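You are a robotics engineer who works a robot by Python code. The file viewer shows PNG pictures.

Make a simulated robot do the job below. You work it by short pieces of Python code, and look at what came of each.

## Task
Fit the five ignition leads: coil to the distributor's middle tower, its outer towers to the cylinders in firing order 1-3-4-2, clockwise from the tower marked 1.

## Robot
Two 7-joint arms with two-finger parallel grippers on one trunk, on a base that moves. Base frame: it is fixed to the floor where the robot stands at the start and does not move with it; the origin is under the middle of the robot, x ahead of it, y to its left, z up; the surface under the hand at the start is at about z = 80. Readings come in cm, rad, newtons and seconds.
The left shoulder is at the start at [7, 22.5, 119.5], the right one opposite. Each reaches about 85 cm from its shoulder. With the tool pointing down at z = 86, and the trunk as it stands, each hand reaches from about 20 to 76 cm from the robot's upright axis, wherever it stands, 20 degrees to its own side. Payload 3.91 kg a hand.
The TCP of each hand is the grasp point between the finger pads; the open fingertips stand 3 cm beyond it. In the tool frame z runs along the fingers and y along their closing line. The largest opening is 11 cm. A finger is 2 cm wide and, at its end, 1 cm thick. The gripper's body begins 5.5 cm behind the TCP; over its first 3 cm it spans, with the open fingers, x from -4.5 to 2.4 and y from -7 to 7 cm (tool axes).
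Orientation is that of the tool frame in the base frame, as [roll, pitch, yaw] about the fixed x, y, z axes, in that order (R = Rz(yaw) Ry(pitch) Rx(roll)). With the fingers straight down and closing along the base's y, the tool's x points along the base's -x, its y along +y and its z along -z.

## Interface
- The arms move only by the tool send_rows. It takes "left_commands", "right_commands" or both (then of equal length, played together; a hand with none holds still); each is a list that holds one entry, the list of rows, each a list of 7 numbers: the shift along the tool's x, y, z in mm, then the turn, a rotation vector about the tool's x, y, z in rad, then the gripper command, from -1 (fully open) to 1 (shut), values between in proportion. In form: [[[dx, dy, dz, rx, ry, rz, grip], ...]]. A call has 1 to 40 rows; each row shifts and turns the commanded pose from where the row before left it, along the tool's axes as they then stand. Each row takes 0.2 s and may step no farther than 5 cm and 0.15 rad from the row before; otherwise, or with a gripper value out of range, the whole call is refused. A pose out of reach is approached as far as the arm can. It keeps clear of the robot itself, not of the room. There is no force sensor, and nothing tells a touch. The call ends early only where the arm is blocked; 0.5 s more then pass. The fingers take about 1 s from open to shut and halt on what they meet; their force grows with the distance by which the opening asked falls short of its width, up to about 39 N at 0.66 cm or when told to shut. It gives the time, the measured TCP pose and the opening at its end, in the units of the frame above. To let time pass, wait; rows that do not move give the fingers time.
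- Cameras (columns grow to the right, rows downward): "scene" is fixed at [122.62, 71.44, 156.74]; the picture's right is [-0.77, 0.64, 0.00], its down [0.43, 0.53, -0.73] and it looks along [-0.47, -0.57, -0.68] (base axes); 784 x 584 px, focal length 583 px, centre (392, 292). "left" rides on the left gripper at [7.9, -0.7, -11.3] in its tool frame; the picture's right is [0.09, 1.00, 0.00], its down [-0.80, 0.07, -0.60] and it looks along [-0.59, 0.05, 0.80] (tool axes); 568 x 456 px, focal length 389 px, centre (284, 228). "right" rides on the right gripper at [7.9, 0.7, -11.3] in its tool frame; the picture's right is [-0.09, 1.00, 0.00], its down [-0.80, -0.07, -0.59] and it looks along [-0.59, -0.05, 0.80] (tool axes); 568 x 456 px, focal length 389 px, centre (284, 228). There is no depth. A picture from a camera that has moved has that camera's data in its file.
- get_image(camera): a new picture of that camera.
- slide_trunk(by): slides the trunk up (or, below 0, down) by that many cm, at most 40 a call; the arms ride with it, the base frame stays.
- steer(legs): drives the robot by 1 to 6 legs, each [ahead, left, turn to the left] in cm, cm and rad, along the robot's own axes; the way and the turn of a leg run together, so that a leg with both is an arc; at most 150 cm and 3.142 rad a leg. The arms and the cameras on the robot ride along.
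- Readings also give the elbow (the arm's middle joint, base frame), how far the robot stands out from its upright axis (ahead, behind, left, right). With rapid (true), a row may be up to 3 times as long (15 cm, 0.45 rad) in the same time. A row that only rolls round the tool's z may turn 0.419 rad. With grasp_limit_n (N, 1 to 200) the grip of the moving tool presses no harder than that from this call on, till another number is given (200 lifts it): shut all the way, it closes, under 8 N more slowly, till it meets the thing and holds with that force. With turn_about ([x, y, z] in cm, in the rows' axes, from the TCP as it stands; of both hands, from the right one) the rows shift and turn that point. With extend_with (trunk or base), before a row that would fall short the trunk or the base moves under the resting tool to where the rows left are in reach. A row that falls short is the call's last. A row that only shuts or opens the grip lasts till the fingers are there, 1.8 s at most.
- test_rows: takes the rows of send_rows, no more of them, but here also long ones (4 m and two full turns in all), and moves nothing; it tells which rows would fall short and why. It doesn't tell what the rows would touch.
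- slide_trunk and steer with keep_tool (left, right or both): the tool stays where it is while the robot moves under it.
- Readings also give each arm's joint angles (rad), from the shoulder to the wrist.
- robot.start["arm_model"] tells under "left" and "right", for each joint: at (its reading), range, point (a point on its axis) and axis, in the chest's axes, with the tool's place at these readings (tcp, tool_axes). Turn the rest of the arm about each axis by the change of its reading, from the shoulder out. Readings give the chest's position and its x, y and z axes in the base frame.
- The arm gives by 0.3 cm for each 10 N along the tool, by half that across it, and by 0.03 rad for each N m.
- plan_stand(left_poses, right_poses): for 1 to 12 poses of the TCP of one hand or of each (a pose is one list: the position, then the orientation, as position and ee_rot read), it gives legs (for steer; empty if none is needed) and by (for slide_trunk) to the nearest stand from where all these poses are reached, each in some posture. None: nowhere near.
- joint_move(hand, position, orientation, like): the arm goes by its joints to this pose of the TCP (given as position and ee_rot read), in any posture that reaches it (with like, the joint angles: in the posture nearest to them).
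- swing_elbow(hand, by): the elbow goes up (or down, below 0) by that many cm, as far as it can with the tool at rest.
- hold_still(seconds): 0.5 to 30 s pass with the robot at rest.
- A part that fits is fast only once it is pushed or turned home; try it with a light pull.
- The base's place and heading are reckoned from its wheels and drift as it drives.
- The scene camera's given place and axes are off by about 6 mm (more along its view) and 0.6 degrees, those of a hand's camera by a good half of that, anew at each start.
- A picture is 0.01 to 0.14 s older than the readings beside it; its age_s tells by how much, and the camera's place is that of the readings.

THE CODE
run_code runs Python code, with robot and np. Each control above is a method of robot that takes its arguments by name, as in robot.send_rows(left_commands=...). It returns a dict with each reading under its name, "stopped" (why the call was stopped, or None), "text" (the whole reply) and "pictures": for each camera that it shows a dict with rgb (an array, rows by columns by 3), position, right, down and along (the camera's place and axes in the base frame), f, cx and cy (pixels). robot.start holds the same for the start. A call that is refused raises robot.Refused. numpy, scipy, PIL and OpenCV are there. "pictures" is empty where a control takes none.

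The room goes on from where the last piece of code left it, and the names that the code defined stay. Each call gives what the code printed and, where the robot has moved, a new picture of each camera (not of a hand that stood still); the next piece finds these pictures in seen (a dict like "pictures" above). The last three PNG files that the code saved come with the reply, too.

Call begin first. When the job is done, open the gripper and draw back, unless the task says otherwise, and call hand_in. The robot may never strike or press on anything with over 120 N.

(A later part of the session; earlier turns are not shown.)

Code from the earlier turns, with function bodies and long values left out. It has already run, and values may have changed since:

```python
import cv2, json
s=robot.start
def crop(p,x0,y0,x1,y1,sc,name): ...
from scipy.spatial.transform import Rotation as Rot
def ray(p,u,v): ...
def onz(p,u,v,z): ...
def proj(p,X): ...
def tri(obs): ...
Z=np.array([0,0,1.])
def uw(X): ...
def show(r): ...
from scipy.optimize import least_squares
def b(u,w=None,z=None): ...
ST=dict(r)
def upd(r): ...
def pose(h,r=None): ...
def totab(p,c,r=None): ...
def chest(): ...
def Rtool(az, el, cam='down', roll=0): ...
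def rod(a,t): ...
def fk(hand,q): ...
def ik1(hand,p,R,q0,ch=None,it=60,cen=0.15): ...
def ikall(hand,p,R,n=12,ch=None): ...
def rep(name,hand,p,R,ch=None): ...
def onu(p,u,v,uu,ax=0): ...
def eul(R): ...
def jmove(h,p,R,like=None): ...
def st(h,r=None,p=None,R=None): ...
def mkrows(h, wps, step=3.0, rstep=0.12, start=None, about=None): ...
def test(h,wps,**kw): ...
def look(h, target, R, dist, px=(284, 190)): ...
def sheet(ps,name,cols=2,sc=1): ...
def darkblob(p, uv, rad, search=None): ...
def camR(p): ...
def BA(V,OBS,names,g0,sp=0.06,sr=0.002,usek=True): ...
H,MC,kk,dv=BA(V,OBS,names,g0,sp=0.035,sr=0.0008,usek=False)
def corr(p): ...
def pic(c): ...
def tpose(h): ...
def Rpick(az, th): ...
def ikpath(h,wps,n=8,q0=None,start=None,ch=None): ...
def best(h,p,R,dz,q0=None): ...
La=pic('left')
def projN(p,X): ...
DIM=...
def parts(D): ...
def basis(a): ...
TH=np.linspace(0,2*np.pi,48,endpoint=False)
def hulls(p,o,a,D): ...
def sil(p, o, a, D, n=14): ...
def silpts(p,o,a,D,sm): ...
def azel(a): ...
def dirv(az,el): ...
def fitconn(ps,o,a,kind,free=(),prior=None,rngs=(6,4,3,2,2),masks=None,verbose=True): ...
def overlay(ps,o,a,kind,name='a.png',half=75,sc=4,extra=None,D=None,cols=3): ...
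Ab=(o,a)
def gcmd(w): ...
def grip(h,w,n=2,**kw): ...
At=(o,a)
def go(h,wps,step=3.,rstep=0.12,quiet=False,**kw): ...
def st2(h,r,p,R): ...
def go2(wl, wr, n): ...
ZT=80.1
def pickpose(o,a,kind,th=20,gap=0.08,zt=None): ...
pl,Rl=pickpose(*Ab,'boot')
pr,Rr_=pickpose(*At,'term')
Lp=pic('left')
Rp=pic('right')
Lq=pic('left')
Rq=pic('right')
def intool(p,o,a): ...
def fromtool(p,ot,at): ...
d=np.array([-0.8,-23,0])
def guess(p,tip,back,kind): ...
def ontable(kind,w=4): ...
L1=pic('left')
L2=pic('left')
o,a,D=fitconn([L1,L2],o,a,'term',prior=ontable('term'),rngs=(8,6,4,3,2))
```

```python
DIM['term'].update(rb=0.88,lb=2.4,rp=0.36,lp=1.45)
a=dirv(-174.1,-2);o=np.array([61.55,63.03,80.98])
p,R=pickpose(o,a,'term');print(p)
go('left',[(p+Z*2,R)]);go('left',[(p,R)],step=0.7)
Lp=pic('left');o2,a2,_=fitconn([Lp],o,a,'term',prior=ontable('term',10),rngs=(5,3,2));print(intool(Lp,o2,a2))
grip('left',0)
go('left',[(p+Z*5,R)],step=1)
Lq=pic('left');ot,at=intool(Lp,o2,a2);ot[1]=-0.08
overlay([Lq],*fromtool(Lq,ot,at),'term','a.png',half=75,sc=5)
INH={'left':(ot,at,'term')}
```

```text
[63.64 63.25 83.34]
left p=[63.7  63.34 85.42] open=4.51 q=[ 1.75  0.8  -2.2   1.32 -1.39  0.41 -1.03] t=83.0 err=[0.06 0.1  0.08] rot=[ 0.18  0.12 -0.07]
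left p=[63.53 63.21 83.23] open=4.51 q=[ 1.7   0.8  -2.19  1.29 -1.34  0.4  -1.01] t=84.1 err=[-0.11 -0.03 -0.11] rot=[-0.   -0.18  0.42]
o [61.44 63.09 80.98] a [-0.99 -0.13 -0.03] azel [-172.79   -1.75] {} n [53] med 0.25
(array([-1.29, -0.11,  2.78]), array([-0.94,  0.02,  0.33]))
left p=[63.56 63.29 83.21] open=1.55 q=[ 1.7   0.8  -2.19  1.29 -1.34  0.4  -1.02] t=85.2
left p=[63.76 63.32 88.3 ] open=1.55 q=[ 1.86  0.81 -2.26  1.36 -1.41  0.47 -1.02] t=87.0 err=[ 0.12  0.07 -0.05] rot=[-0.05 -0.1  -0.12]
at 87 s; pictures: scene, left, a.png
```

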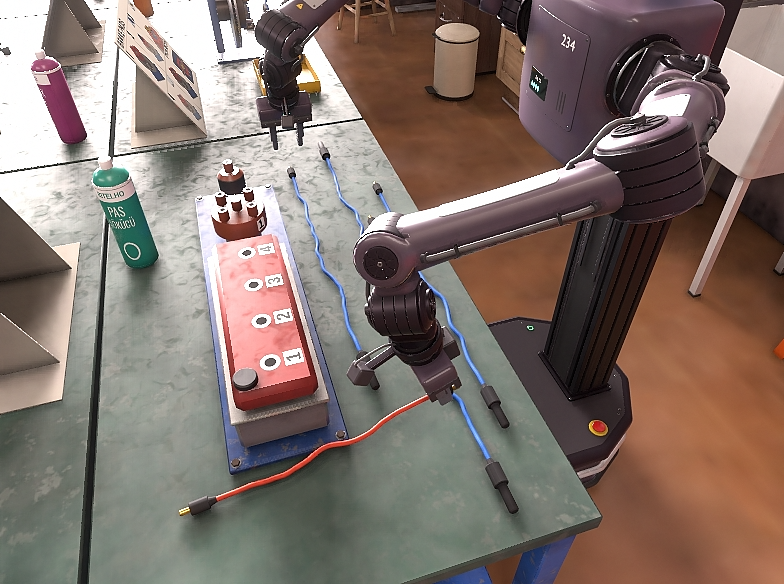

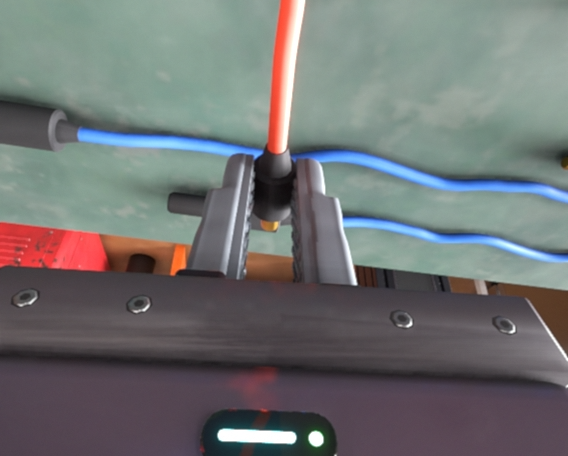

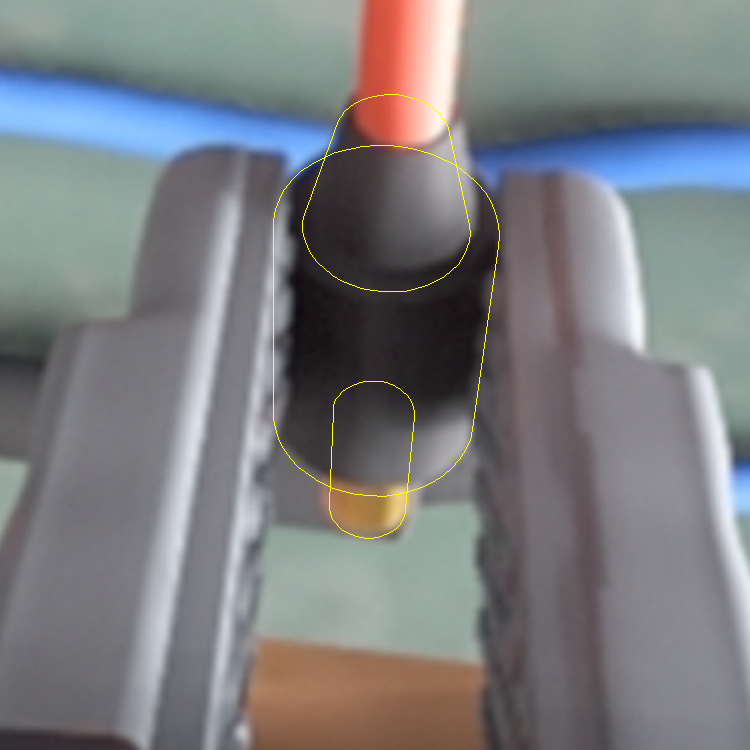

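```python
wps=[([66,65,100],Rtool(3,85,'up')),([70,66,112],Rtool(0,50,'up')),([73,66,122],Rtool(-10,20,'up'))]
ikpath('left',wps)
go('left',wps,step=1.5,rstep=0.08)
robot.hold_still(seconds=1.5)
```

```text
[ 66.  65. 100.] [ 2.13  1.09 -2.1   1.66 -1.46  0.2  -0.99] err 0.02 mar 0.01 elbow [ 37.03  75.55 126.77]
   [ 70.  66. 112.] [ 2.04  1.41 -1.63  1.92 -1.31 -0.13 -1.08] err 0.0 mar 0.02 elbow [ 29.59  79.   122.38]
   [ 73.  66. 122.] [ 1.72  1.62 -1.29  2.   -0.77 -0.1  -1.36] err 0.0 mar 0.2 elbow [ 23.87  79.76 120.09]
left p=[ 72.86  65.89 121.93] open=1.55 q=[ 2.4   1.63 -1.93  2.01 -0.82 -0.11 -1.37] t=93.0 err=[-0.14 -0.11 -0.07] rot=[-0.03  0.14 -0.15]
at 96 s; pictures: scene, left
```

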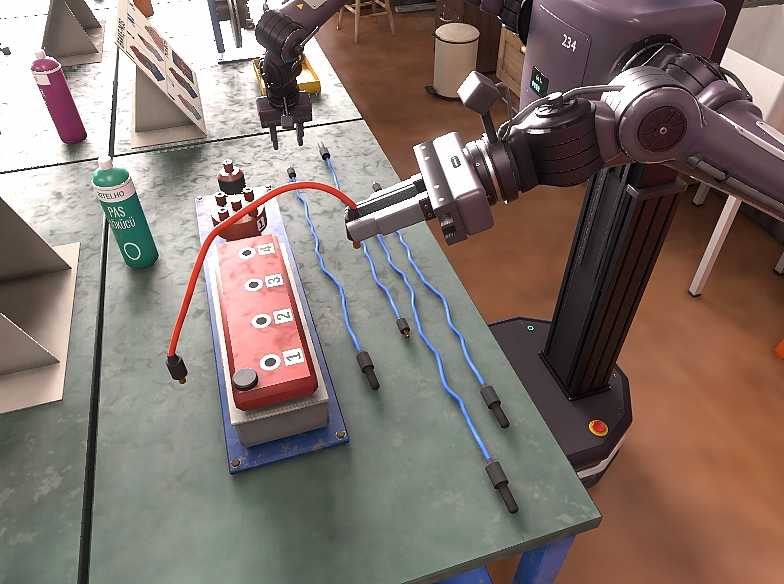

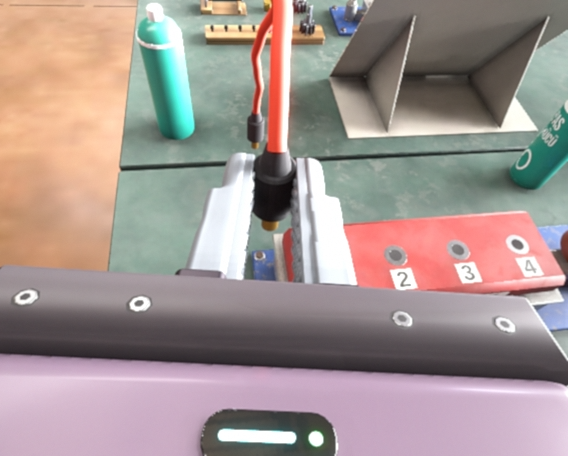

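```python
S=pic('scene');L=pic('left');print(tri([(S,183,382),(L,255,148)]),tri([(S,171,354),(L,256,113)]))
wr=[([66,-14,102],Rtool(75,65,'up')),([62,-12,104],Rtool(40,20,'up'))]
ikpath('right',wr);go('right',wr)
wl=[([70,50,122],Rtool(-50,20,'up')),([68,32,120],Rtool(-75,20,'up'))]
ikpath('left',wl);go('left',wl,step=1.5,rstep=0.06)
upd(robot.hold_still(seconds=3));
```

```text
(array([ 97.29,  63.2 , 101.03]), array([0.3, 0.3])) (array([ 97.41,  63.18, 106.07]), array([0.34, 0.34]))
   [ 66. -14. 102.] [ 2.13  1.23 -2.07  1.42 -1.43  0.57 -2.67] err 0.0 mar 0.04 elbow [ 33.88 -22.87 124.66]
   [ 62. -12. 104.] [ 1.46  1.97 -1.69  2.02 -0.25  0.58 -1.89] err 0.0 mar 0.09 elbow [ 13.77 -23.61 120.17]
right p=[ 61.81 -12.02 103.97] open=4.53 q=[ 2.22  2.08 -2.13  2.   -0.72  0.5  -2.11] t=99.8 err=[-0.19 -0.02 -0.03] rot=[-0.12 -0.32  0.1 ]
   [ 70.  50. 122.] [ 1.73  1.46 -1.35  1.98 -0.66  0.41 -1.54] err 0.0 mar 0.49 elbow [ 28.34  79.2  120.89]
   [ 68.  32. 120.] [ 1.58  1.04 -1.26  1.92 -0.63  0.46 -1.62] err 0.0 mar 0.52 elbow [ 40.07  74.48 120.43]
left p=[ 68.08  32.14 119.85] open=1.55 q=[ 2.19  1.04 -2.04  1.97 -0.2   0.51 -1.41] t=106.0 err=[ 0.08  0.14 -0.15] rot=[ 0.29 -0.16  0.36]
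at 111 s; pictures: scene, right, left
```

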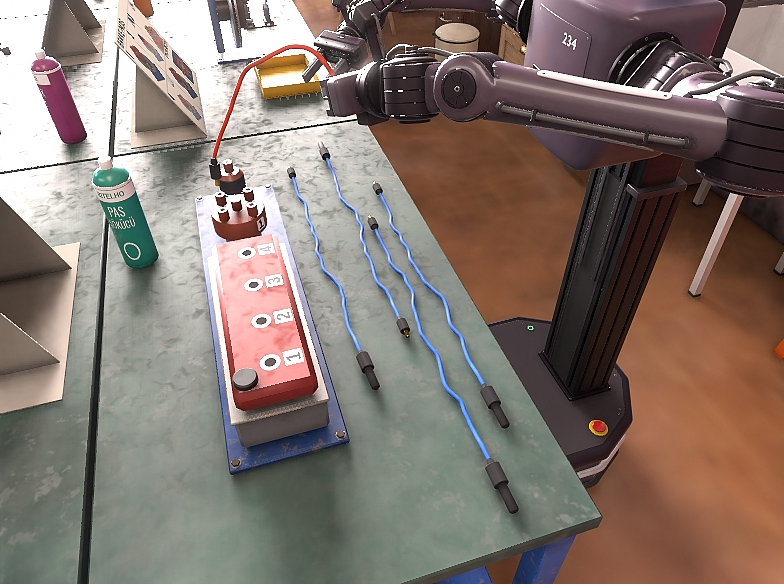

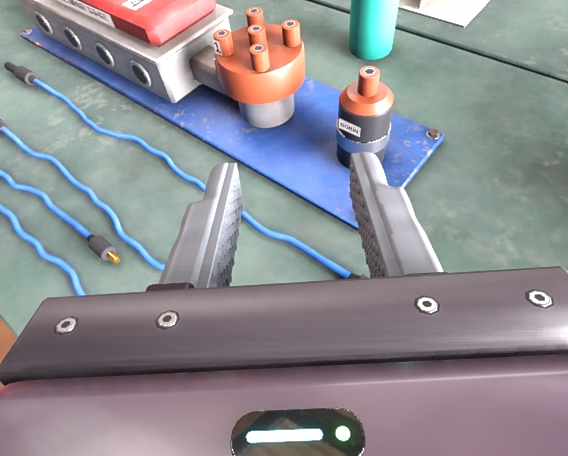

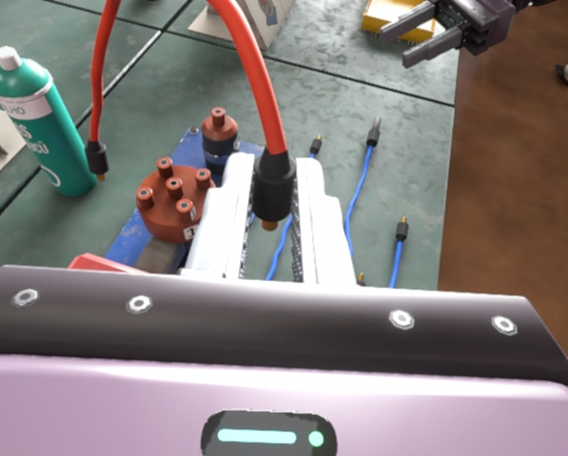

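```python
S=pic('scene');L=pic('left');print(tri([(S,217,184),(L,101,180)]),tri([(S,213,158),(L,94,141)]))
upd(robot.hold_still(seconds=3))
S2=pic('scene');L2=pic('left')
sheet([L['rgb'][100:220,40:160],L2['rgb'][100:220,40:160],S['rgb'][110:230,160:280],S2['rgb'][110:230,160:280]],'a.png',cols=4,sc=3)
```

```text
(array([ 89.24,  20.05, 100.69]), array([0.79, 0.79])) (array([ 88.99,  18.99, 105.14]), array([0.76, 0.76]))
at 119 s; pictures: scene, a.png
```

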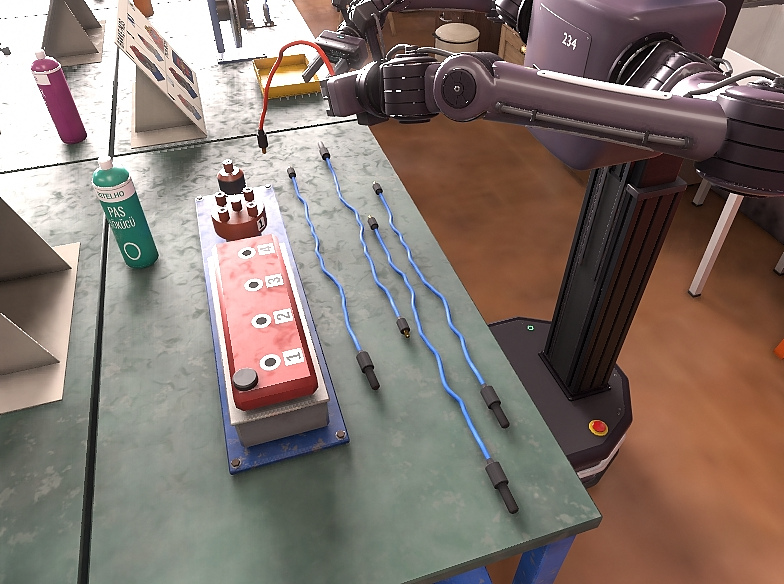

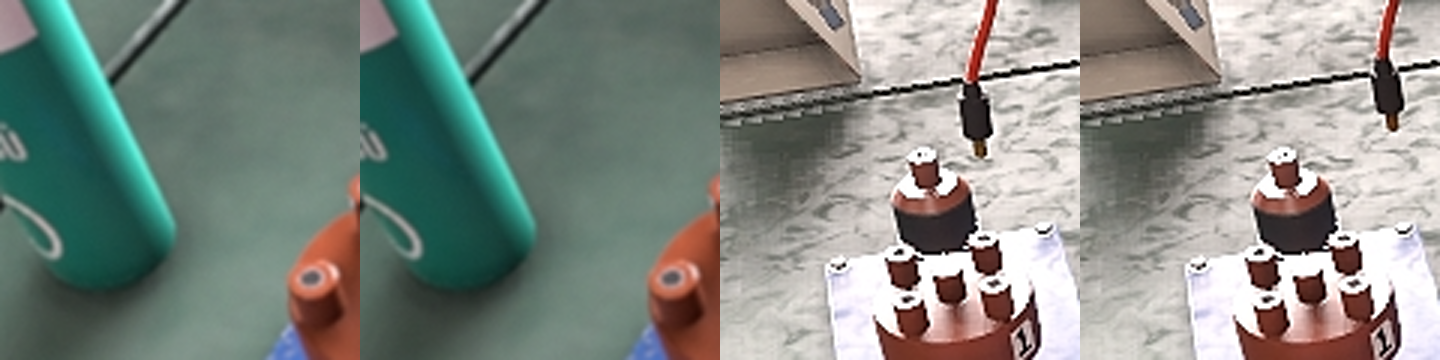

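```python
ims=[]
for i in range(10):
    upd(robot.hold_still(seconds=1.0));ims.append(pic('scene')['rgb'][20:200,180:360])
upd(robot.hold_still(seconds=15))
for i in range(5):
    upd(robot.hold_still(seconds=1.0));ims.append(pic('scene')['rgb'][20:200,180:360])
sheet(ims,'a.png',cols=5,sc=1.6)
```

```text
at 149 s; pictures: scene, a.png
```

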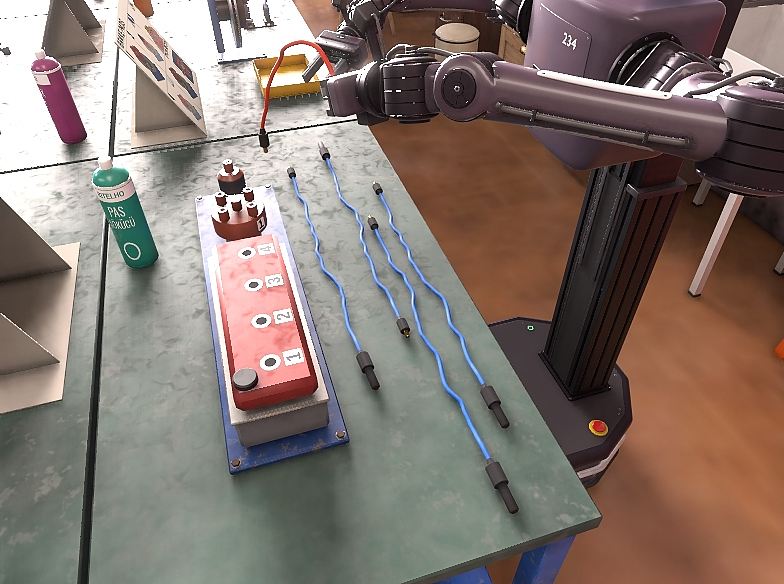

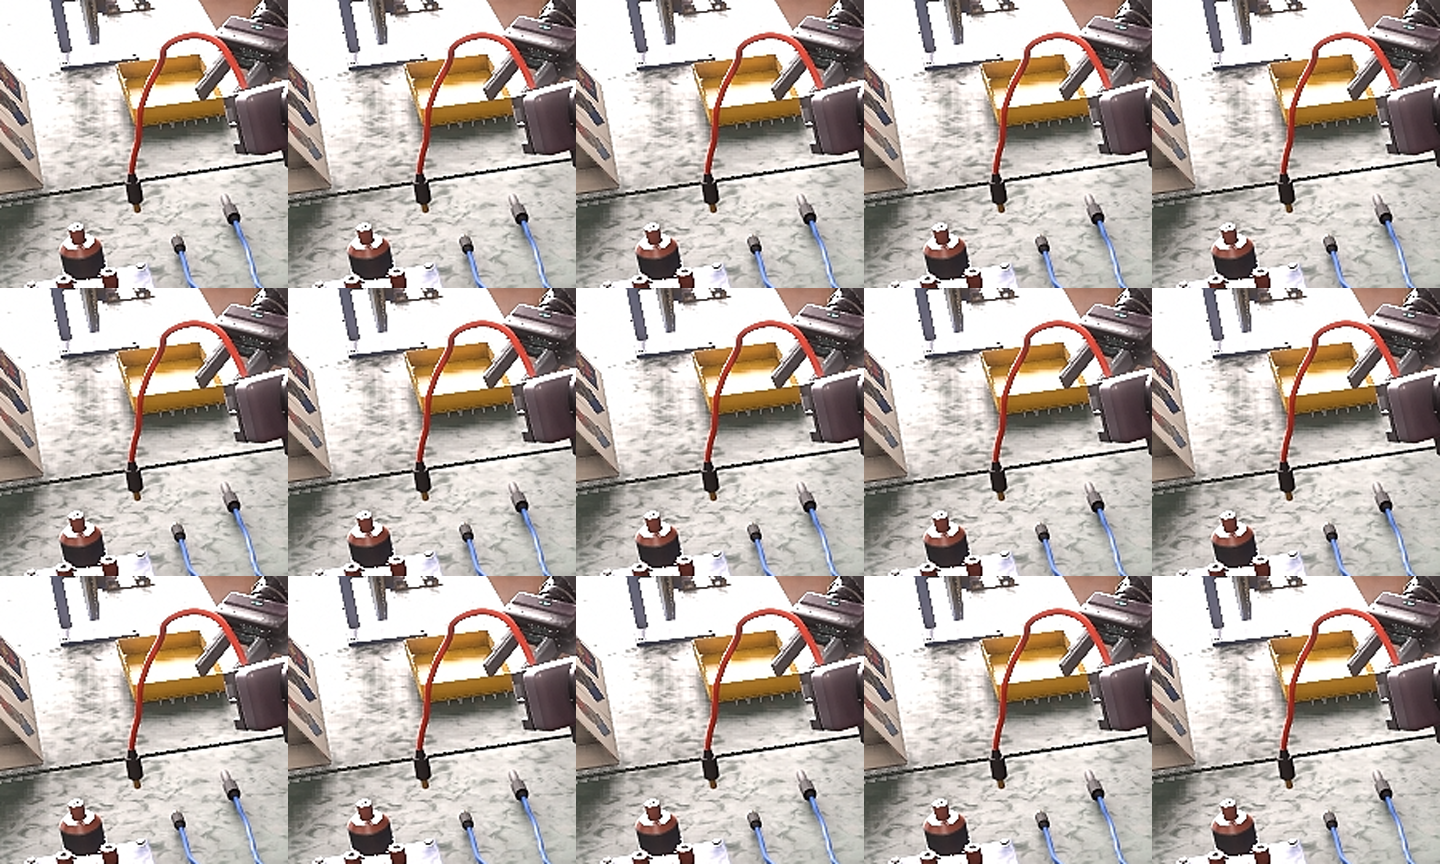

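```python
go('right',[([68,-3,105],Rtool(40,20,'up'))])
S=pic('scene');L=pic('left');Rr=pic('right');sheet([L,Rr],'a.png',sc=1.5)
```

```text
right p=[ 68.    -3.03 104.92] open=4.53 q=[ 2.13  1.78 -2.23  2.09 -0.37  0.27 -1.84] t=150.2 err=[-0.   -0.03 -0.08] rot=[-0.06 -0.19  0.08]
at 151 s; pictures: scene, right, a.png
```

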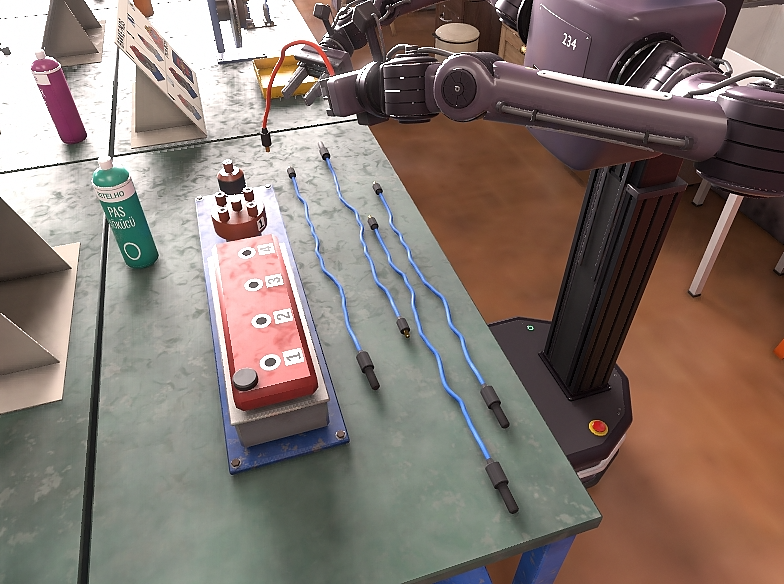

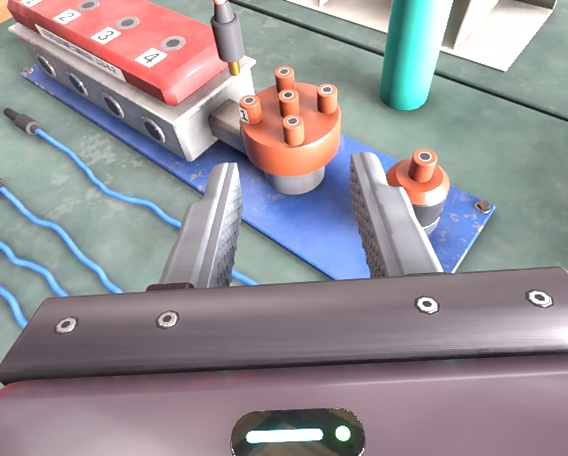

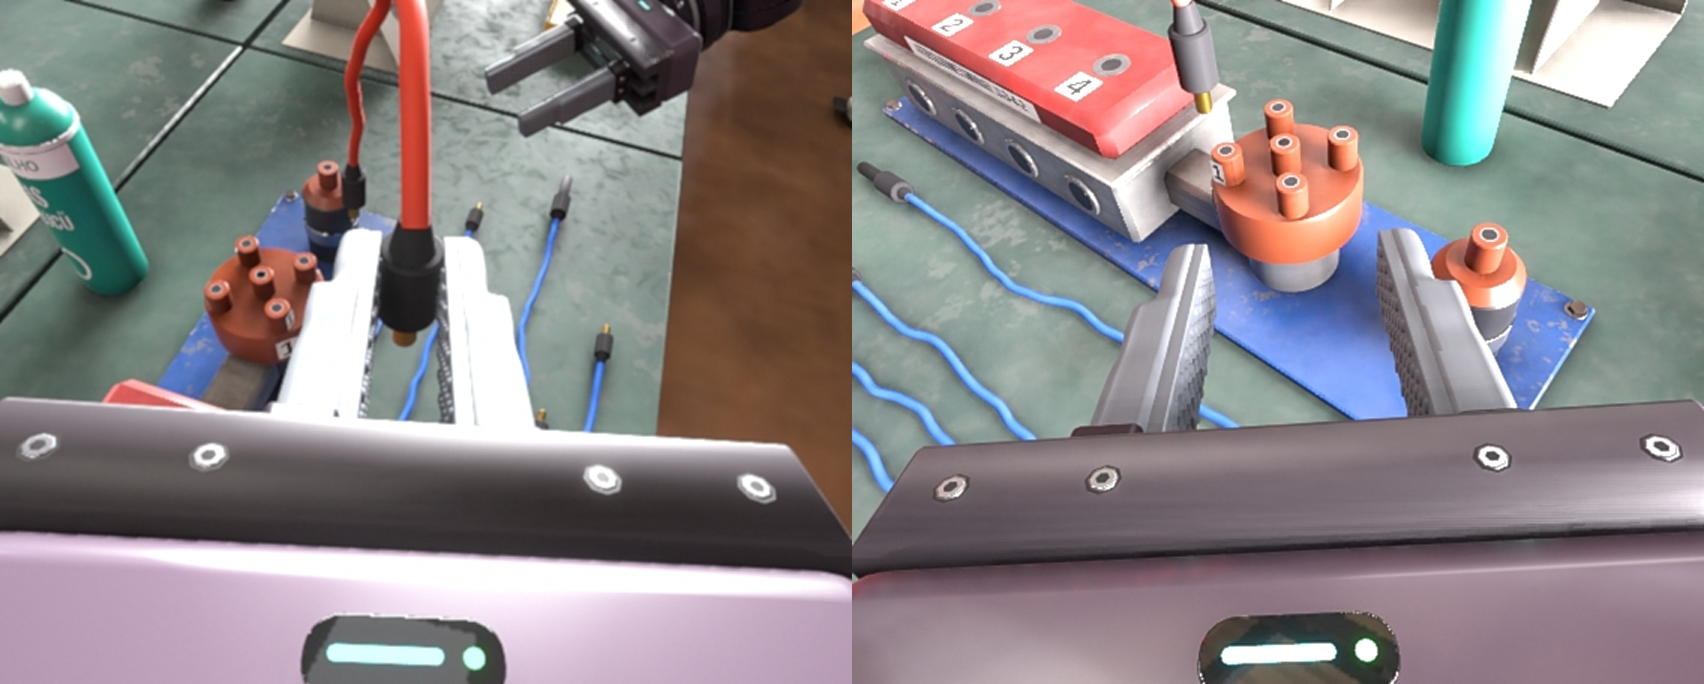

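```python
tip=tri([(L,236,146),(Rr,235,73)]);bk=tri([(L,235,110),(Rr,221,3)]);print(tip,bk)
a=tip[0]-bk[0];a/=np.linalg.norm(a)
o,a,D=fitconn([L,Rr],tip[0]-a*1.45,a,'term',rngs=(4,3,2,2))
overlay([L,Rr],o,a,'term',half=50,sc=6)
# scene calibration
S0=totab(s['pictures']['scene'],'scene')
obs=[]
for n,uv,rad in[('C1',(270,362),5),('C2',(261,321),4.8),('C3',(253,285),4.5),('C4',(247,253),4.2)]:
    bb=darkblob(S0,np.array(uv,float),rad,search=4);print(n,bb and bb[1],proj(S0,H[n]));obs.append((H[n],bb[1]))
for n,uv in[('T1',(251.5,204.3)),('TFL',(222.3,209.5)),('TFR',(220.2,194.7)),('TNR',(247.5,189.8)),('COIL',(227.2,161))]:
    obs.append((H[n],np.array(uv)));print(n,uv,proj(S0,H[n]))
obs+= [(np.array([60.1,62.88,80.95]),np.array([457.5,404.5])),(np.array([71.58,78.7,80.82]),np.array([422.5,522])),(np.array([72.5,8.65,80.95]),np.array([305.7,221.5]))]
def scam(x):
    p=dict(S0);Rc=camR(S0)@Rot.from_rotvec(x[3:]).as_matrix();p['position']=S0['position']+x[:3];p['right'],p['down'],p['along']=Rc.T;return p
so=least_squares(lambda x:np.r_[np.concatenate([(proj(scam(x),X)-uv)/0.7 for X,uv in obs]),x[:3]/1.5,x[3:]/0.015],np.zeros(6));print(so.x[:3],np.degrees(so.x[3:]),so.fun)
SC=scam(so.x)
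_corr=corr
def corr(p):
    if p['name']=='scene':
        q=dict(SC);q['rgb']=p['rgb'];return q
    return _corr(p)
```

```text
(array([78.19, 10.75, 99.82]), array([0.11, 0.11])) (array([ 78.19,  10.62, 104.73]), array([0.07, 0.07]))
o [ 78.21  10.6  101.48] a [ 0.01  0.03 -1.  ] azel [ 69.   -88.08] {} n [60, 65] med 0.23
C1 [269.89 361.73] [276.54 360.88]
C2 [260.94 320.42] [268.09 320.77]
C3 [253.12 284.42] [260.84 285.37]
C4 [246.37 252.42] [254.25 254.25]
T1 (251.5, 204.3) [259.03 206.7 ]
TFL (222.3, 209.5) [230.56 211.38]
TFR (220.2, 194.7) [227.93 196.2 ]
TNR (247.5, 189.8) [255.49 191.81]
COIL (227.2, 161) [235.7 164.3]
[-0.96 -1.23 -1.31] [-0.29  0.11  0.82] [-0.07 -0.26  0.11  0.2   0.46  0.05  0.32  0.51 -0.3   0.   -0.03 -0.05 -0.94 -0.9   0.16 -0.84  0.22  0.82 -0.58  0.13  0.16 -0.09  0.53  0.49
 -0.64 -0.82 -0.87 -0.34  0.12  0.96]
at 151 s; pictures: a.png
```

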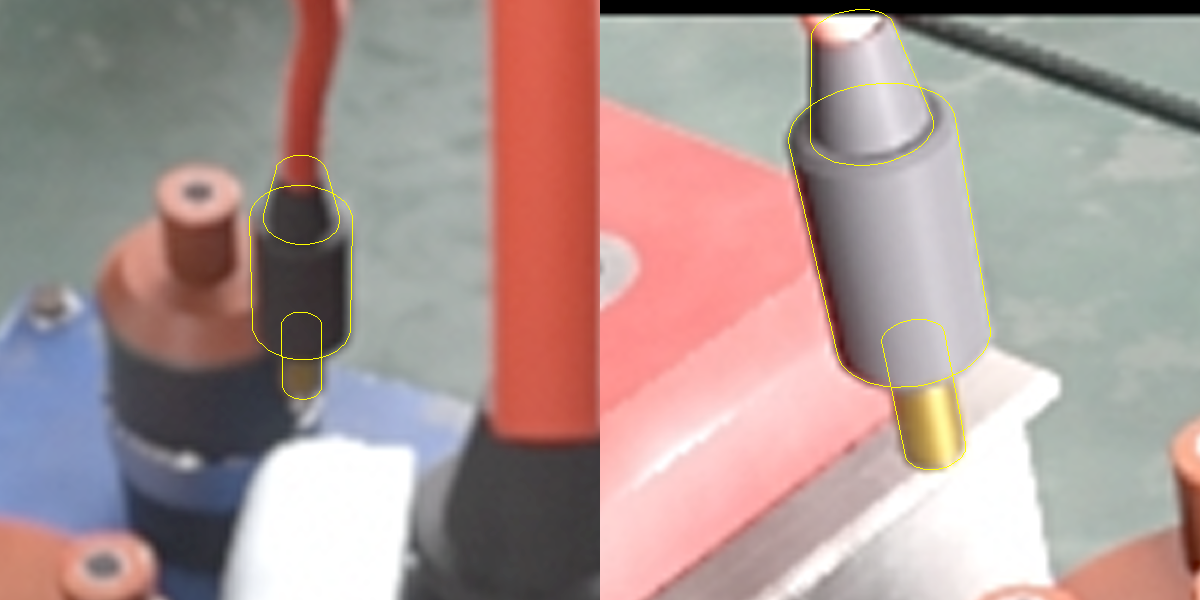

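```python
R=Rtool(40,20,'up');c=o-a*1.35;p=c-R[:,2]*2.05
go('right',[(p-R[:,2]*3.5,R)]);go('right',[(p,R)],step=0.8)
L=pic('left');Rr=pic('right')
o,a,D=fitconn([L,Rr],o,a,'term',rngs=(4,3,2,2));print(intool(Rr,o,a))
overlay([L,Rr],o,a,'term',half=50,sc=6)
```

```text
right p=[ 74.27   7.29 104.9 ] open=4.53 q=[ 1.96  1.33 -2.18  2.03 -0.1   0.02 -1.6 ] t=151.8 err=[0.07 0.09 0.17] rot=[0.17 0.11 0.03]
right p=[ 76.55   9.18 103.55] open=4.53 q=[ 1.8   1.22 -2.08  1.95 -0.05 -0.01 -1.6 ] t=153.7 err=[-0.17 -0.13  0.02] rot=[ 0.1   0.15 -0.03]
o [ 78.3   10.54 101.24] a [-0.02 -0.08 -1.  ] azel [-104.78  -85.51] {} n [43, 29] med 0.75
(array([-1.4 ,  0.09,  2.87]), array([-0.96,  0.05,  0.28]))
at 154 s; pictures: scene, right, a.png
```

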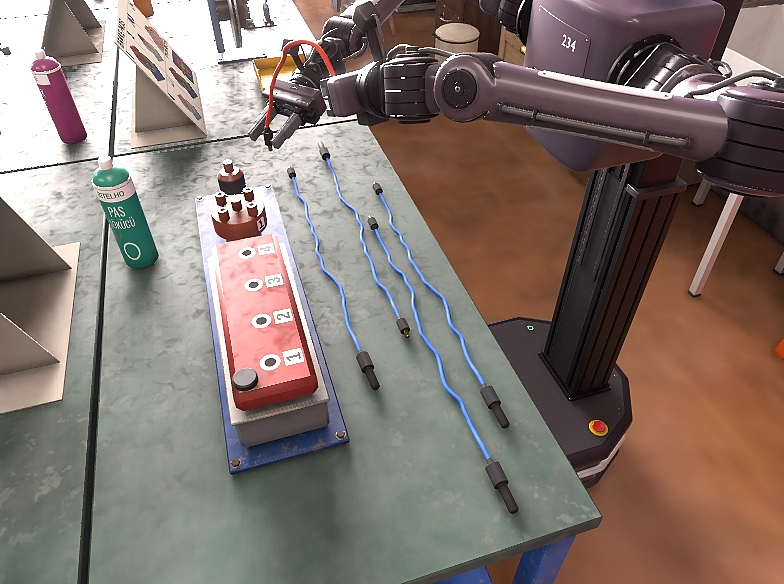

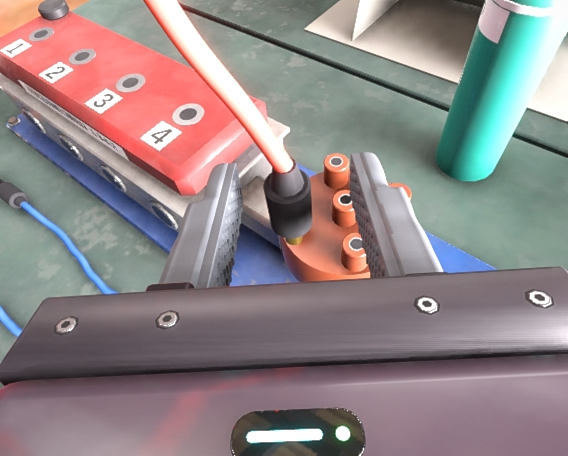

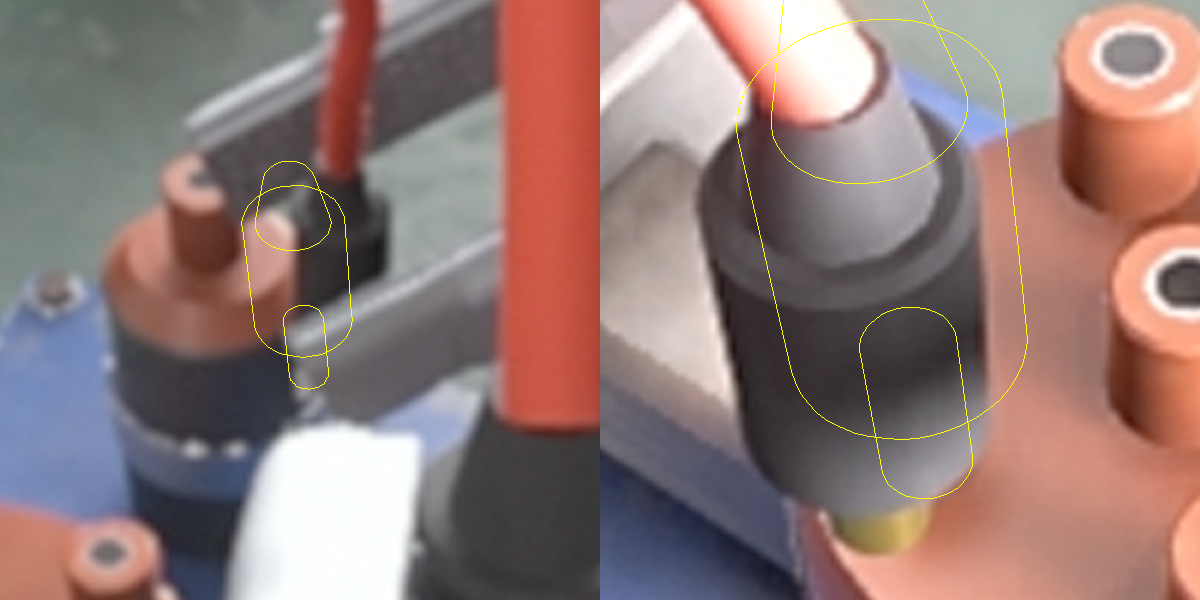

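```python
grip('right',0)
L=pic('left');Rr=pic('right');S=pic('scene')
o=o+np.array([-0.65,-0.3,0.1]);a=-Z
overlay([L,Rr,S],o,a,'term',half=50,sc=6)
```

```text
right p=[ 76.67   9.46 103.5 ] open=1.53 q=[ 1.8   1.22 -2.08  1.95 -0.04 -0.01 -1.61] t=154.7
at 155 s; pictures: scene, right, a.png
```

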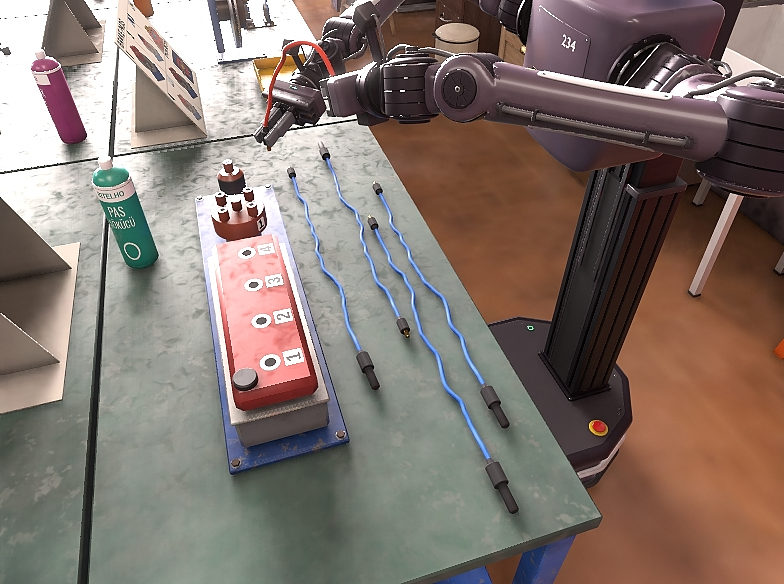

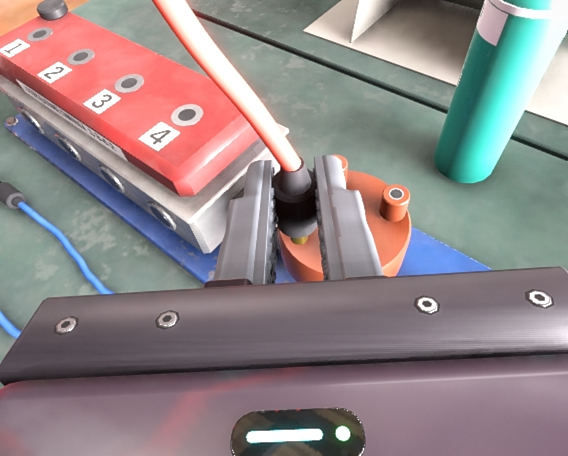

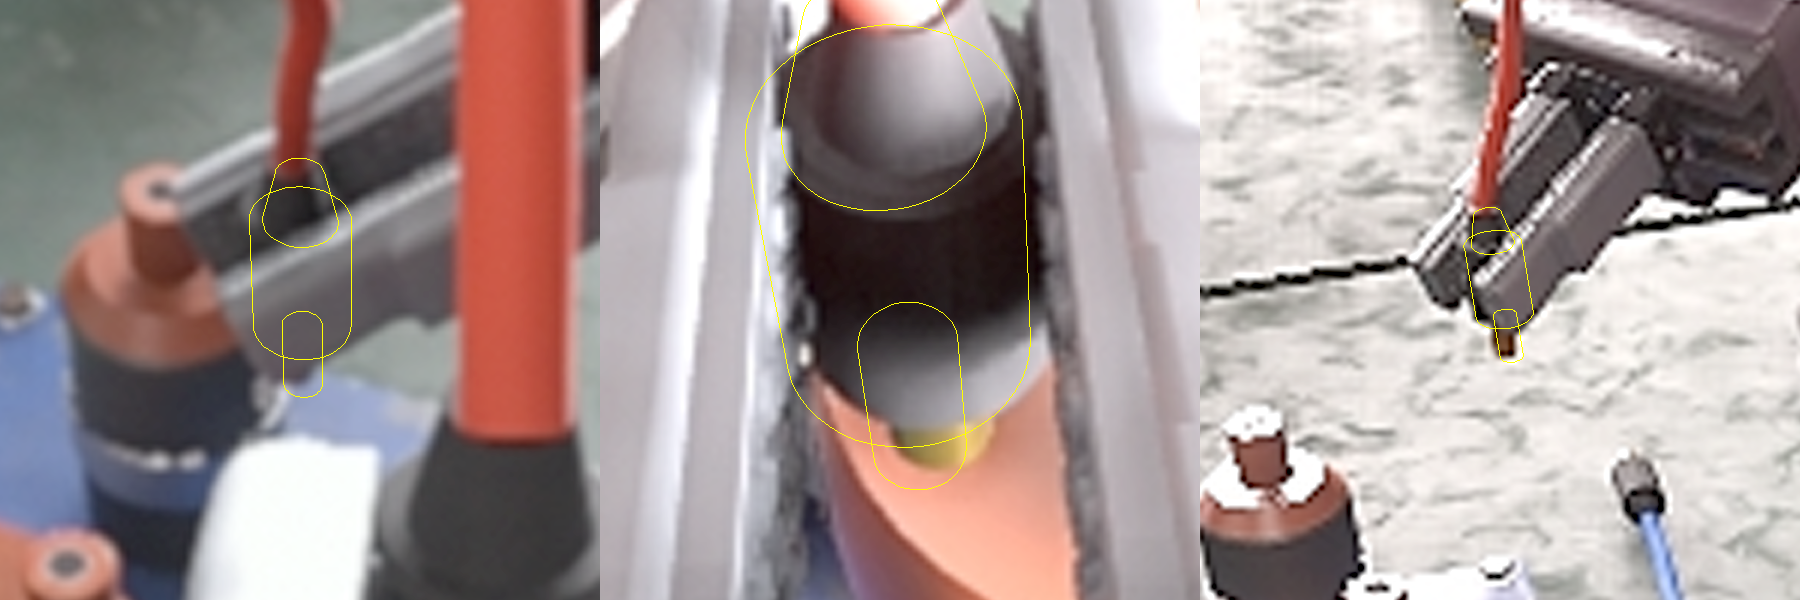

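```python
wl=[([75,24,109],Rtool(-45,-5,'up'))];wr=[([75,5,109],Rtool(45,-5,'up'))]
ikpath('left',wl);ikpath('right',wr)
go2(wl,wr,[14]);upd(robot.hold_still(seconds=1))
L=pic('left');Rr=pic('right')
INH['right']=(np.array([-1.35,0.03,2.1]),np.array([-0.94,0,0.342]),'term')
def inworld(p,h=None): return fromtool(p,*INH[h or p['name']][:2])
overlay([L,Rr],*inworld(L),'term','a.png',half=50,sc=6);overlay([Rr,L],*inworld(Rr),'term','b.png',half=50,sc=6)
```

```text
[ 75.  24. 109.] [ 1.19  0.76 -1.56  1.9   0.35 -0.27 -1.95] err 0.0 mar 0.5 elbow [ 44.98  68.75 110.86]
   [ 75.   5. 109.] [ 1.1   1.36 -1.45  1.89  0.33  0.31 -1.75] err 0.0 mar 0.58 elbow [ 30.83 -24.44 115.78]
left p=[ 74.97  23.86 109.11] open=1.55 q=[ 1.62  0.69 -2.08  1.89  0.61 -0.36 -1.73] t=158.6 err=[-0.03 -0.14  0.11] rot=[-0.19 -0.08 -0.3 ]
right p=[ 75.03   4.93 108.9 ] open=1.53 q=[ 1.66  1.35 -2.09  1.9   0.48  0.27 -1.67] t=158.6 err=[ 0.03 -0.07 -0.1 ] rot=[ 0.16  0.14 -0.19]
at 160 s; pictures: scene, right, left, a.png, b.png
```

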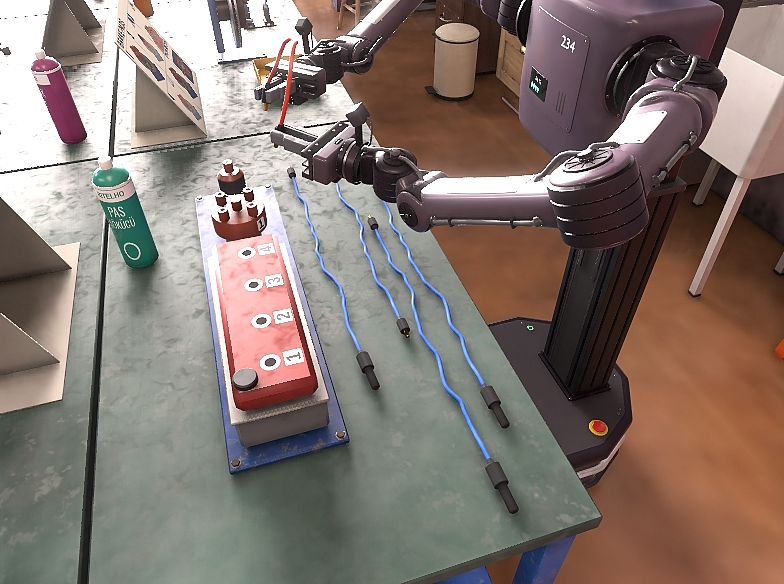

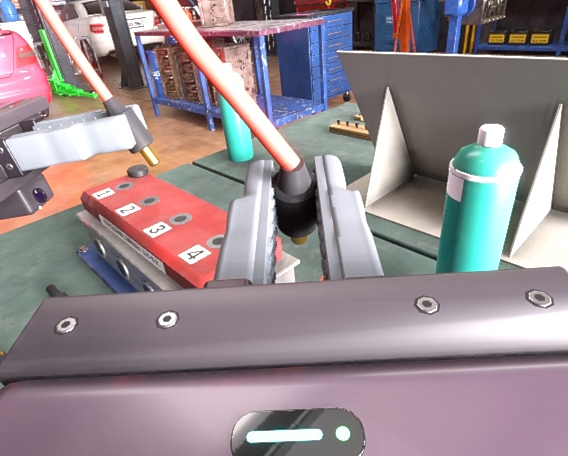

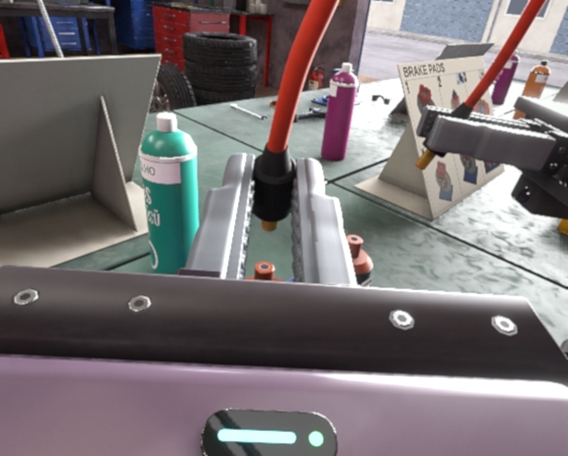

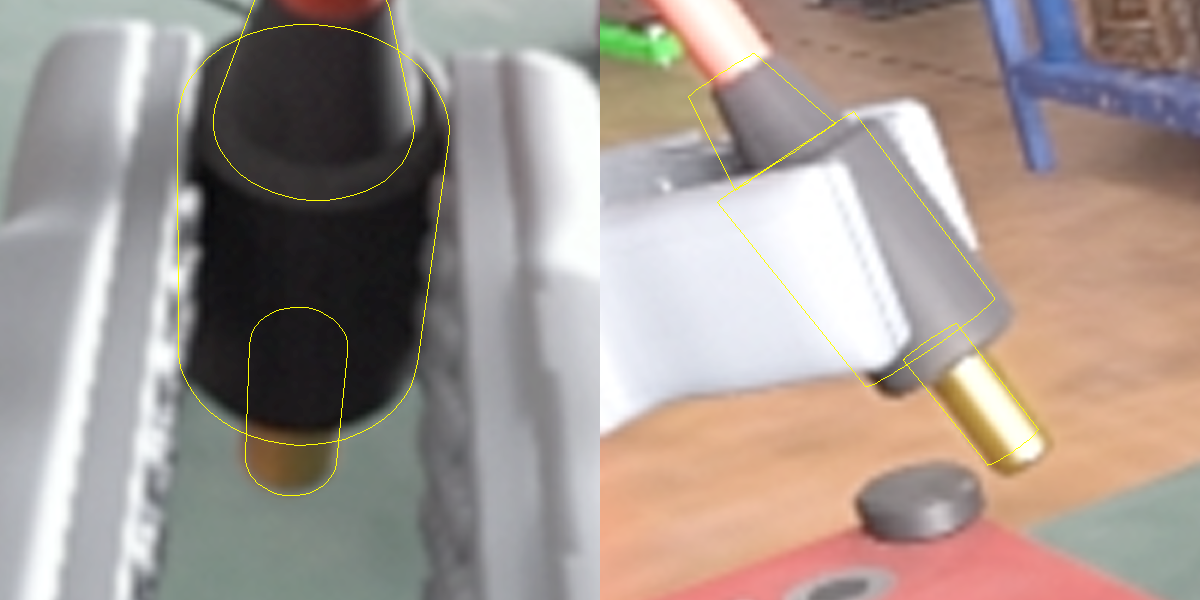

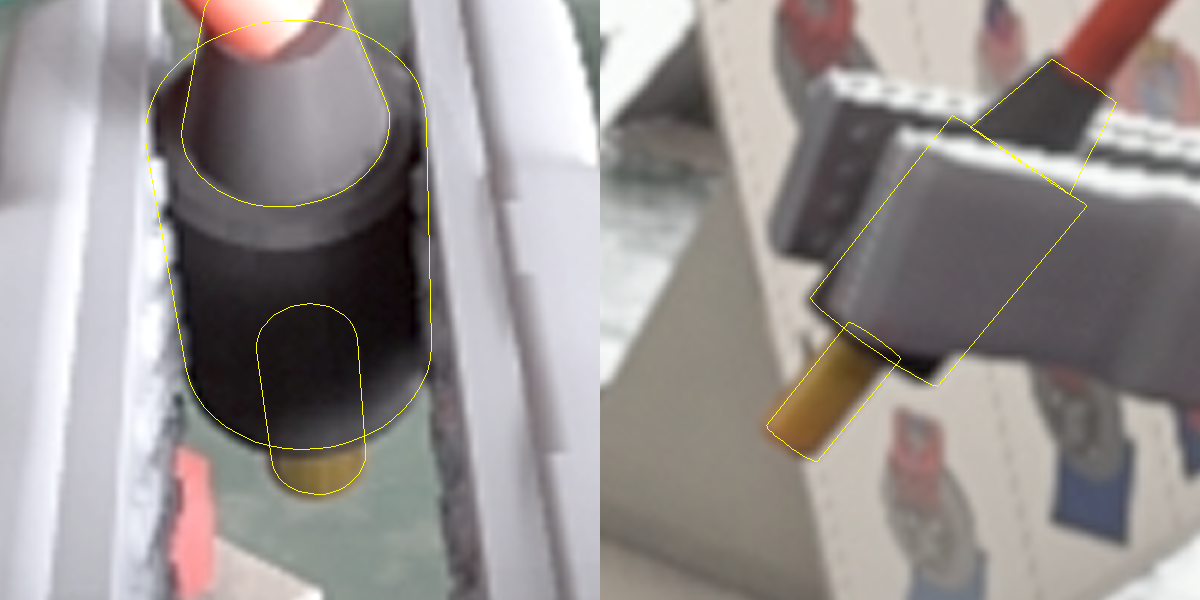

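```python
CH=0.14
def silpts(p,o,a,D,sm):
    P=parts(D);v=p['position']-o;v=v-a*(v@a);dist=np.linalg.norm(v);v/=dist;s_=np.cross(a,v);X=[];N=[]
    vis=(p['position']-o)@a
    for k,kind,i,t in sm:
        s0,r0,s1,r1=P[k]
        if kind=='s':
            c=r0/dist;nn=v*c+i*s_*np.sqrt(1-c*c);X.append(o+a*(s0+(s1-s0)*t)+nn*r0);N.append(a)
        else:
            ss=(s0,s1)[i];sg=(-1,1)[i];facing=(vis-ss)*sg>0
            vv=-v if facing else v;e=vv*np.cos(t)+s_*np.sin(t)
            c=o+a*(ss-sg*CH)+(r0-CH)*e;d=p['position']-c
            al,be=abs(d@a),abs(d@e);n=(al*e+be*sg*a)/np.hypot(al,be)
            X.append(c+CH*n);N.append(-vv*np.sin(t)+s_*np.cos(t))
    X=np.array(X);q=projN(p,X);tg=projN(p,X+0.01*np.array(N))-q
    nr=np.stack([tg[:,1],-tg[:,0]],1);nr/=np.linalg.norm(nr,axis=1)[:,None]+1e-12
    cen=np.array([projN(p,o+a*(P[k][0]+P[k][2])/2) for k,_,_,_ in sm]);nr*=np.sign(((q-cen)*nr).sum(1))[:,None]
    return q,nr
def hulls(p,o,a,D):
    e1,e2=basis(a);circ=np.outer(np.cos(TH),e1)+np.outer(np.sin(TH),e2);out=[]
    for k,(s0,r0,s1,r1) in enumerate(parts(D)):
        c=CH*0.6
        pr=[(s0,r0),(s1,r1)] if k==0 else ([(s0,r0-c),(s0+c,r0)] if k==1 else [(s0,r0)])+[(s1-c,r1),(s1,r1-c)]
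        q=projN(p,np.vstack([o+a*s_+circ*r_ for s_,r_ in pr]))
        out.append(cv2.convexHull(q.astype(np.float32))[:,0])
    return out
def fingerboxes(tool,opening):
    pp,RR=tool;w=opening/2;out=[]
    for sg in(1,-1):
        for z0,z1,t in((0.3,3,1.0),(-4,0.5,1.55)):
            out.append((sg,np.array([[x,sg*y,z] for x in(-1,1) for y in(w,w+t) for z in(z0,z1)])@RR.T+pp))
    return out
def fmask(p,tool,opening,dil=2):
    m=np.zeros(p['rgb'].shape[:2],np.uint8);yc=(tool[1].T@(p['position']-tool[0]))[1]
    for sg,B in fingerboxes(tool,opening):
        if abs(yc)>4 and sg*yc<0: continue
        cv2.fillConvexPoly(m,cv2.convexHull(np.round(projN(p,B)).astype(np.int32)),1)
    m=cv2.dilate(m,np.ones((2*dil+1,)*2,np.uint8))
    if p['name']!='scene': m[276:]=1
    return m
def fingerlines(tool,opening):
    pp,RR=tool;w=opening/2
    return [np.array([[1,sg*y,0.5],[1,sg*y,3],[-1,sg*y,3],[-1,sg*y,0.5]])@RR.T+pp for sg in(1,-1) for y in(w,)]+[np.array([[1,sg*w,3],[1,sg*(w+1),3],[-1,sg*(w+1),3],[-1,sg*w,3]])@RR.T+pp for sg in(1,-1)]
DIM['term'].update(rb=0.9,lb=2.45,rp=0.38,lp=1.55)
def fitinhand(h,own,others,free=(),name=None,rngs=(4,3,2,2),w=1):
    kind=INH[h][2];o,a=inworld(own,h);tool=own['tool'];ps=[own]+others;at0=INH[h][1]
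    def pri(o,a):
        ot,at=intool(own,o,a);return [at[1]*30,(at[2]-at0[2])*5*w]
    o,a,D=fitconn(ps,o,a,kind,free=free,prior=pri,masks=[fmask(p,tool,ST[h+'_opening']) for p in ps],rngs=rngs)
    ot,at=intool(own,o,a);print(h,'in tool',ot,at,'pitch',round(np.degrees(np.arcsin(at[2])),1),'tip',ot+at*D['lp'])
    if name: overlay(ps,o,a,kind,name,half=50 if kind=='term' else 75,sc=6 if kind=='term' else 4,D=D,extra=fingerlines(tool,ST[h+'_opening']))
    return ot,at,kind
il=fitinhand('left',L,[Rr],free=('rp','lp'),name='a.png');ir=fitinhand('right',Rr,[L],free=('rp','lp'),name='b.png')
```

```text
o [ 77.12  21.83 108.07] a [ 0.25 -0.27 -0.93] azel [-47.09 -68.31] {'rp': np.float64(0.31), 'lp': np.float64(1.6)} n [23, 50] med 0.26
left in tool [-1.3  -0.09  2.84] [-0.96  0.01  0.28] pitch 16.5 tip [-2.84 -0.07  3.3 ]
o [ 76.67   6.48 107.6 ] a [ 0.32  0.32 -0.89] azel [ 45.68 -63.09] {'rp': np.float64(0.37), 'lp': np.float64(1.4)} n [14, 43] med 0.28
right in tool [-1.48  0.05  2.15] [-0.93 -0.    0.37] pitch 21.9 tip [-2.77  0.04  2.67]
at 160 s; pictures: a.png, b.png
```

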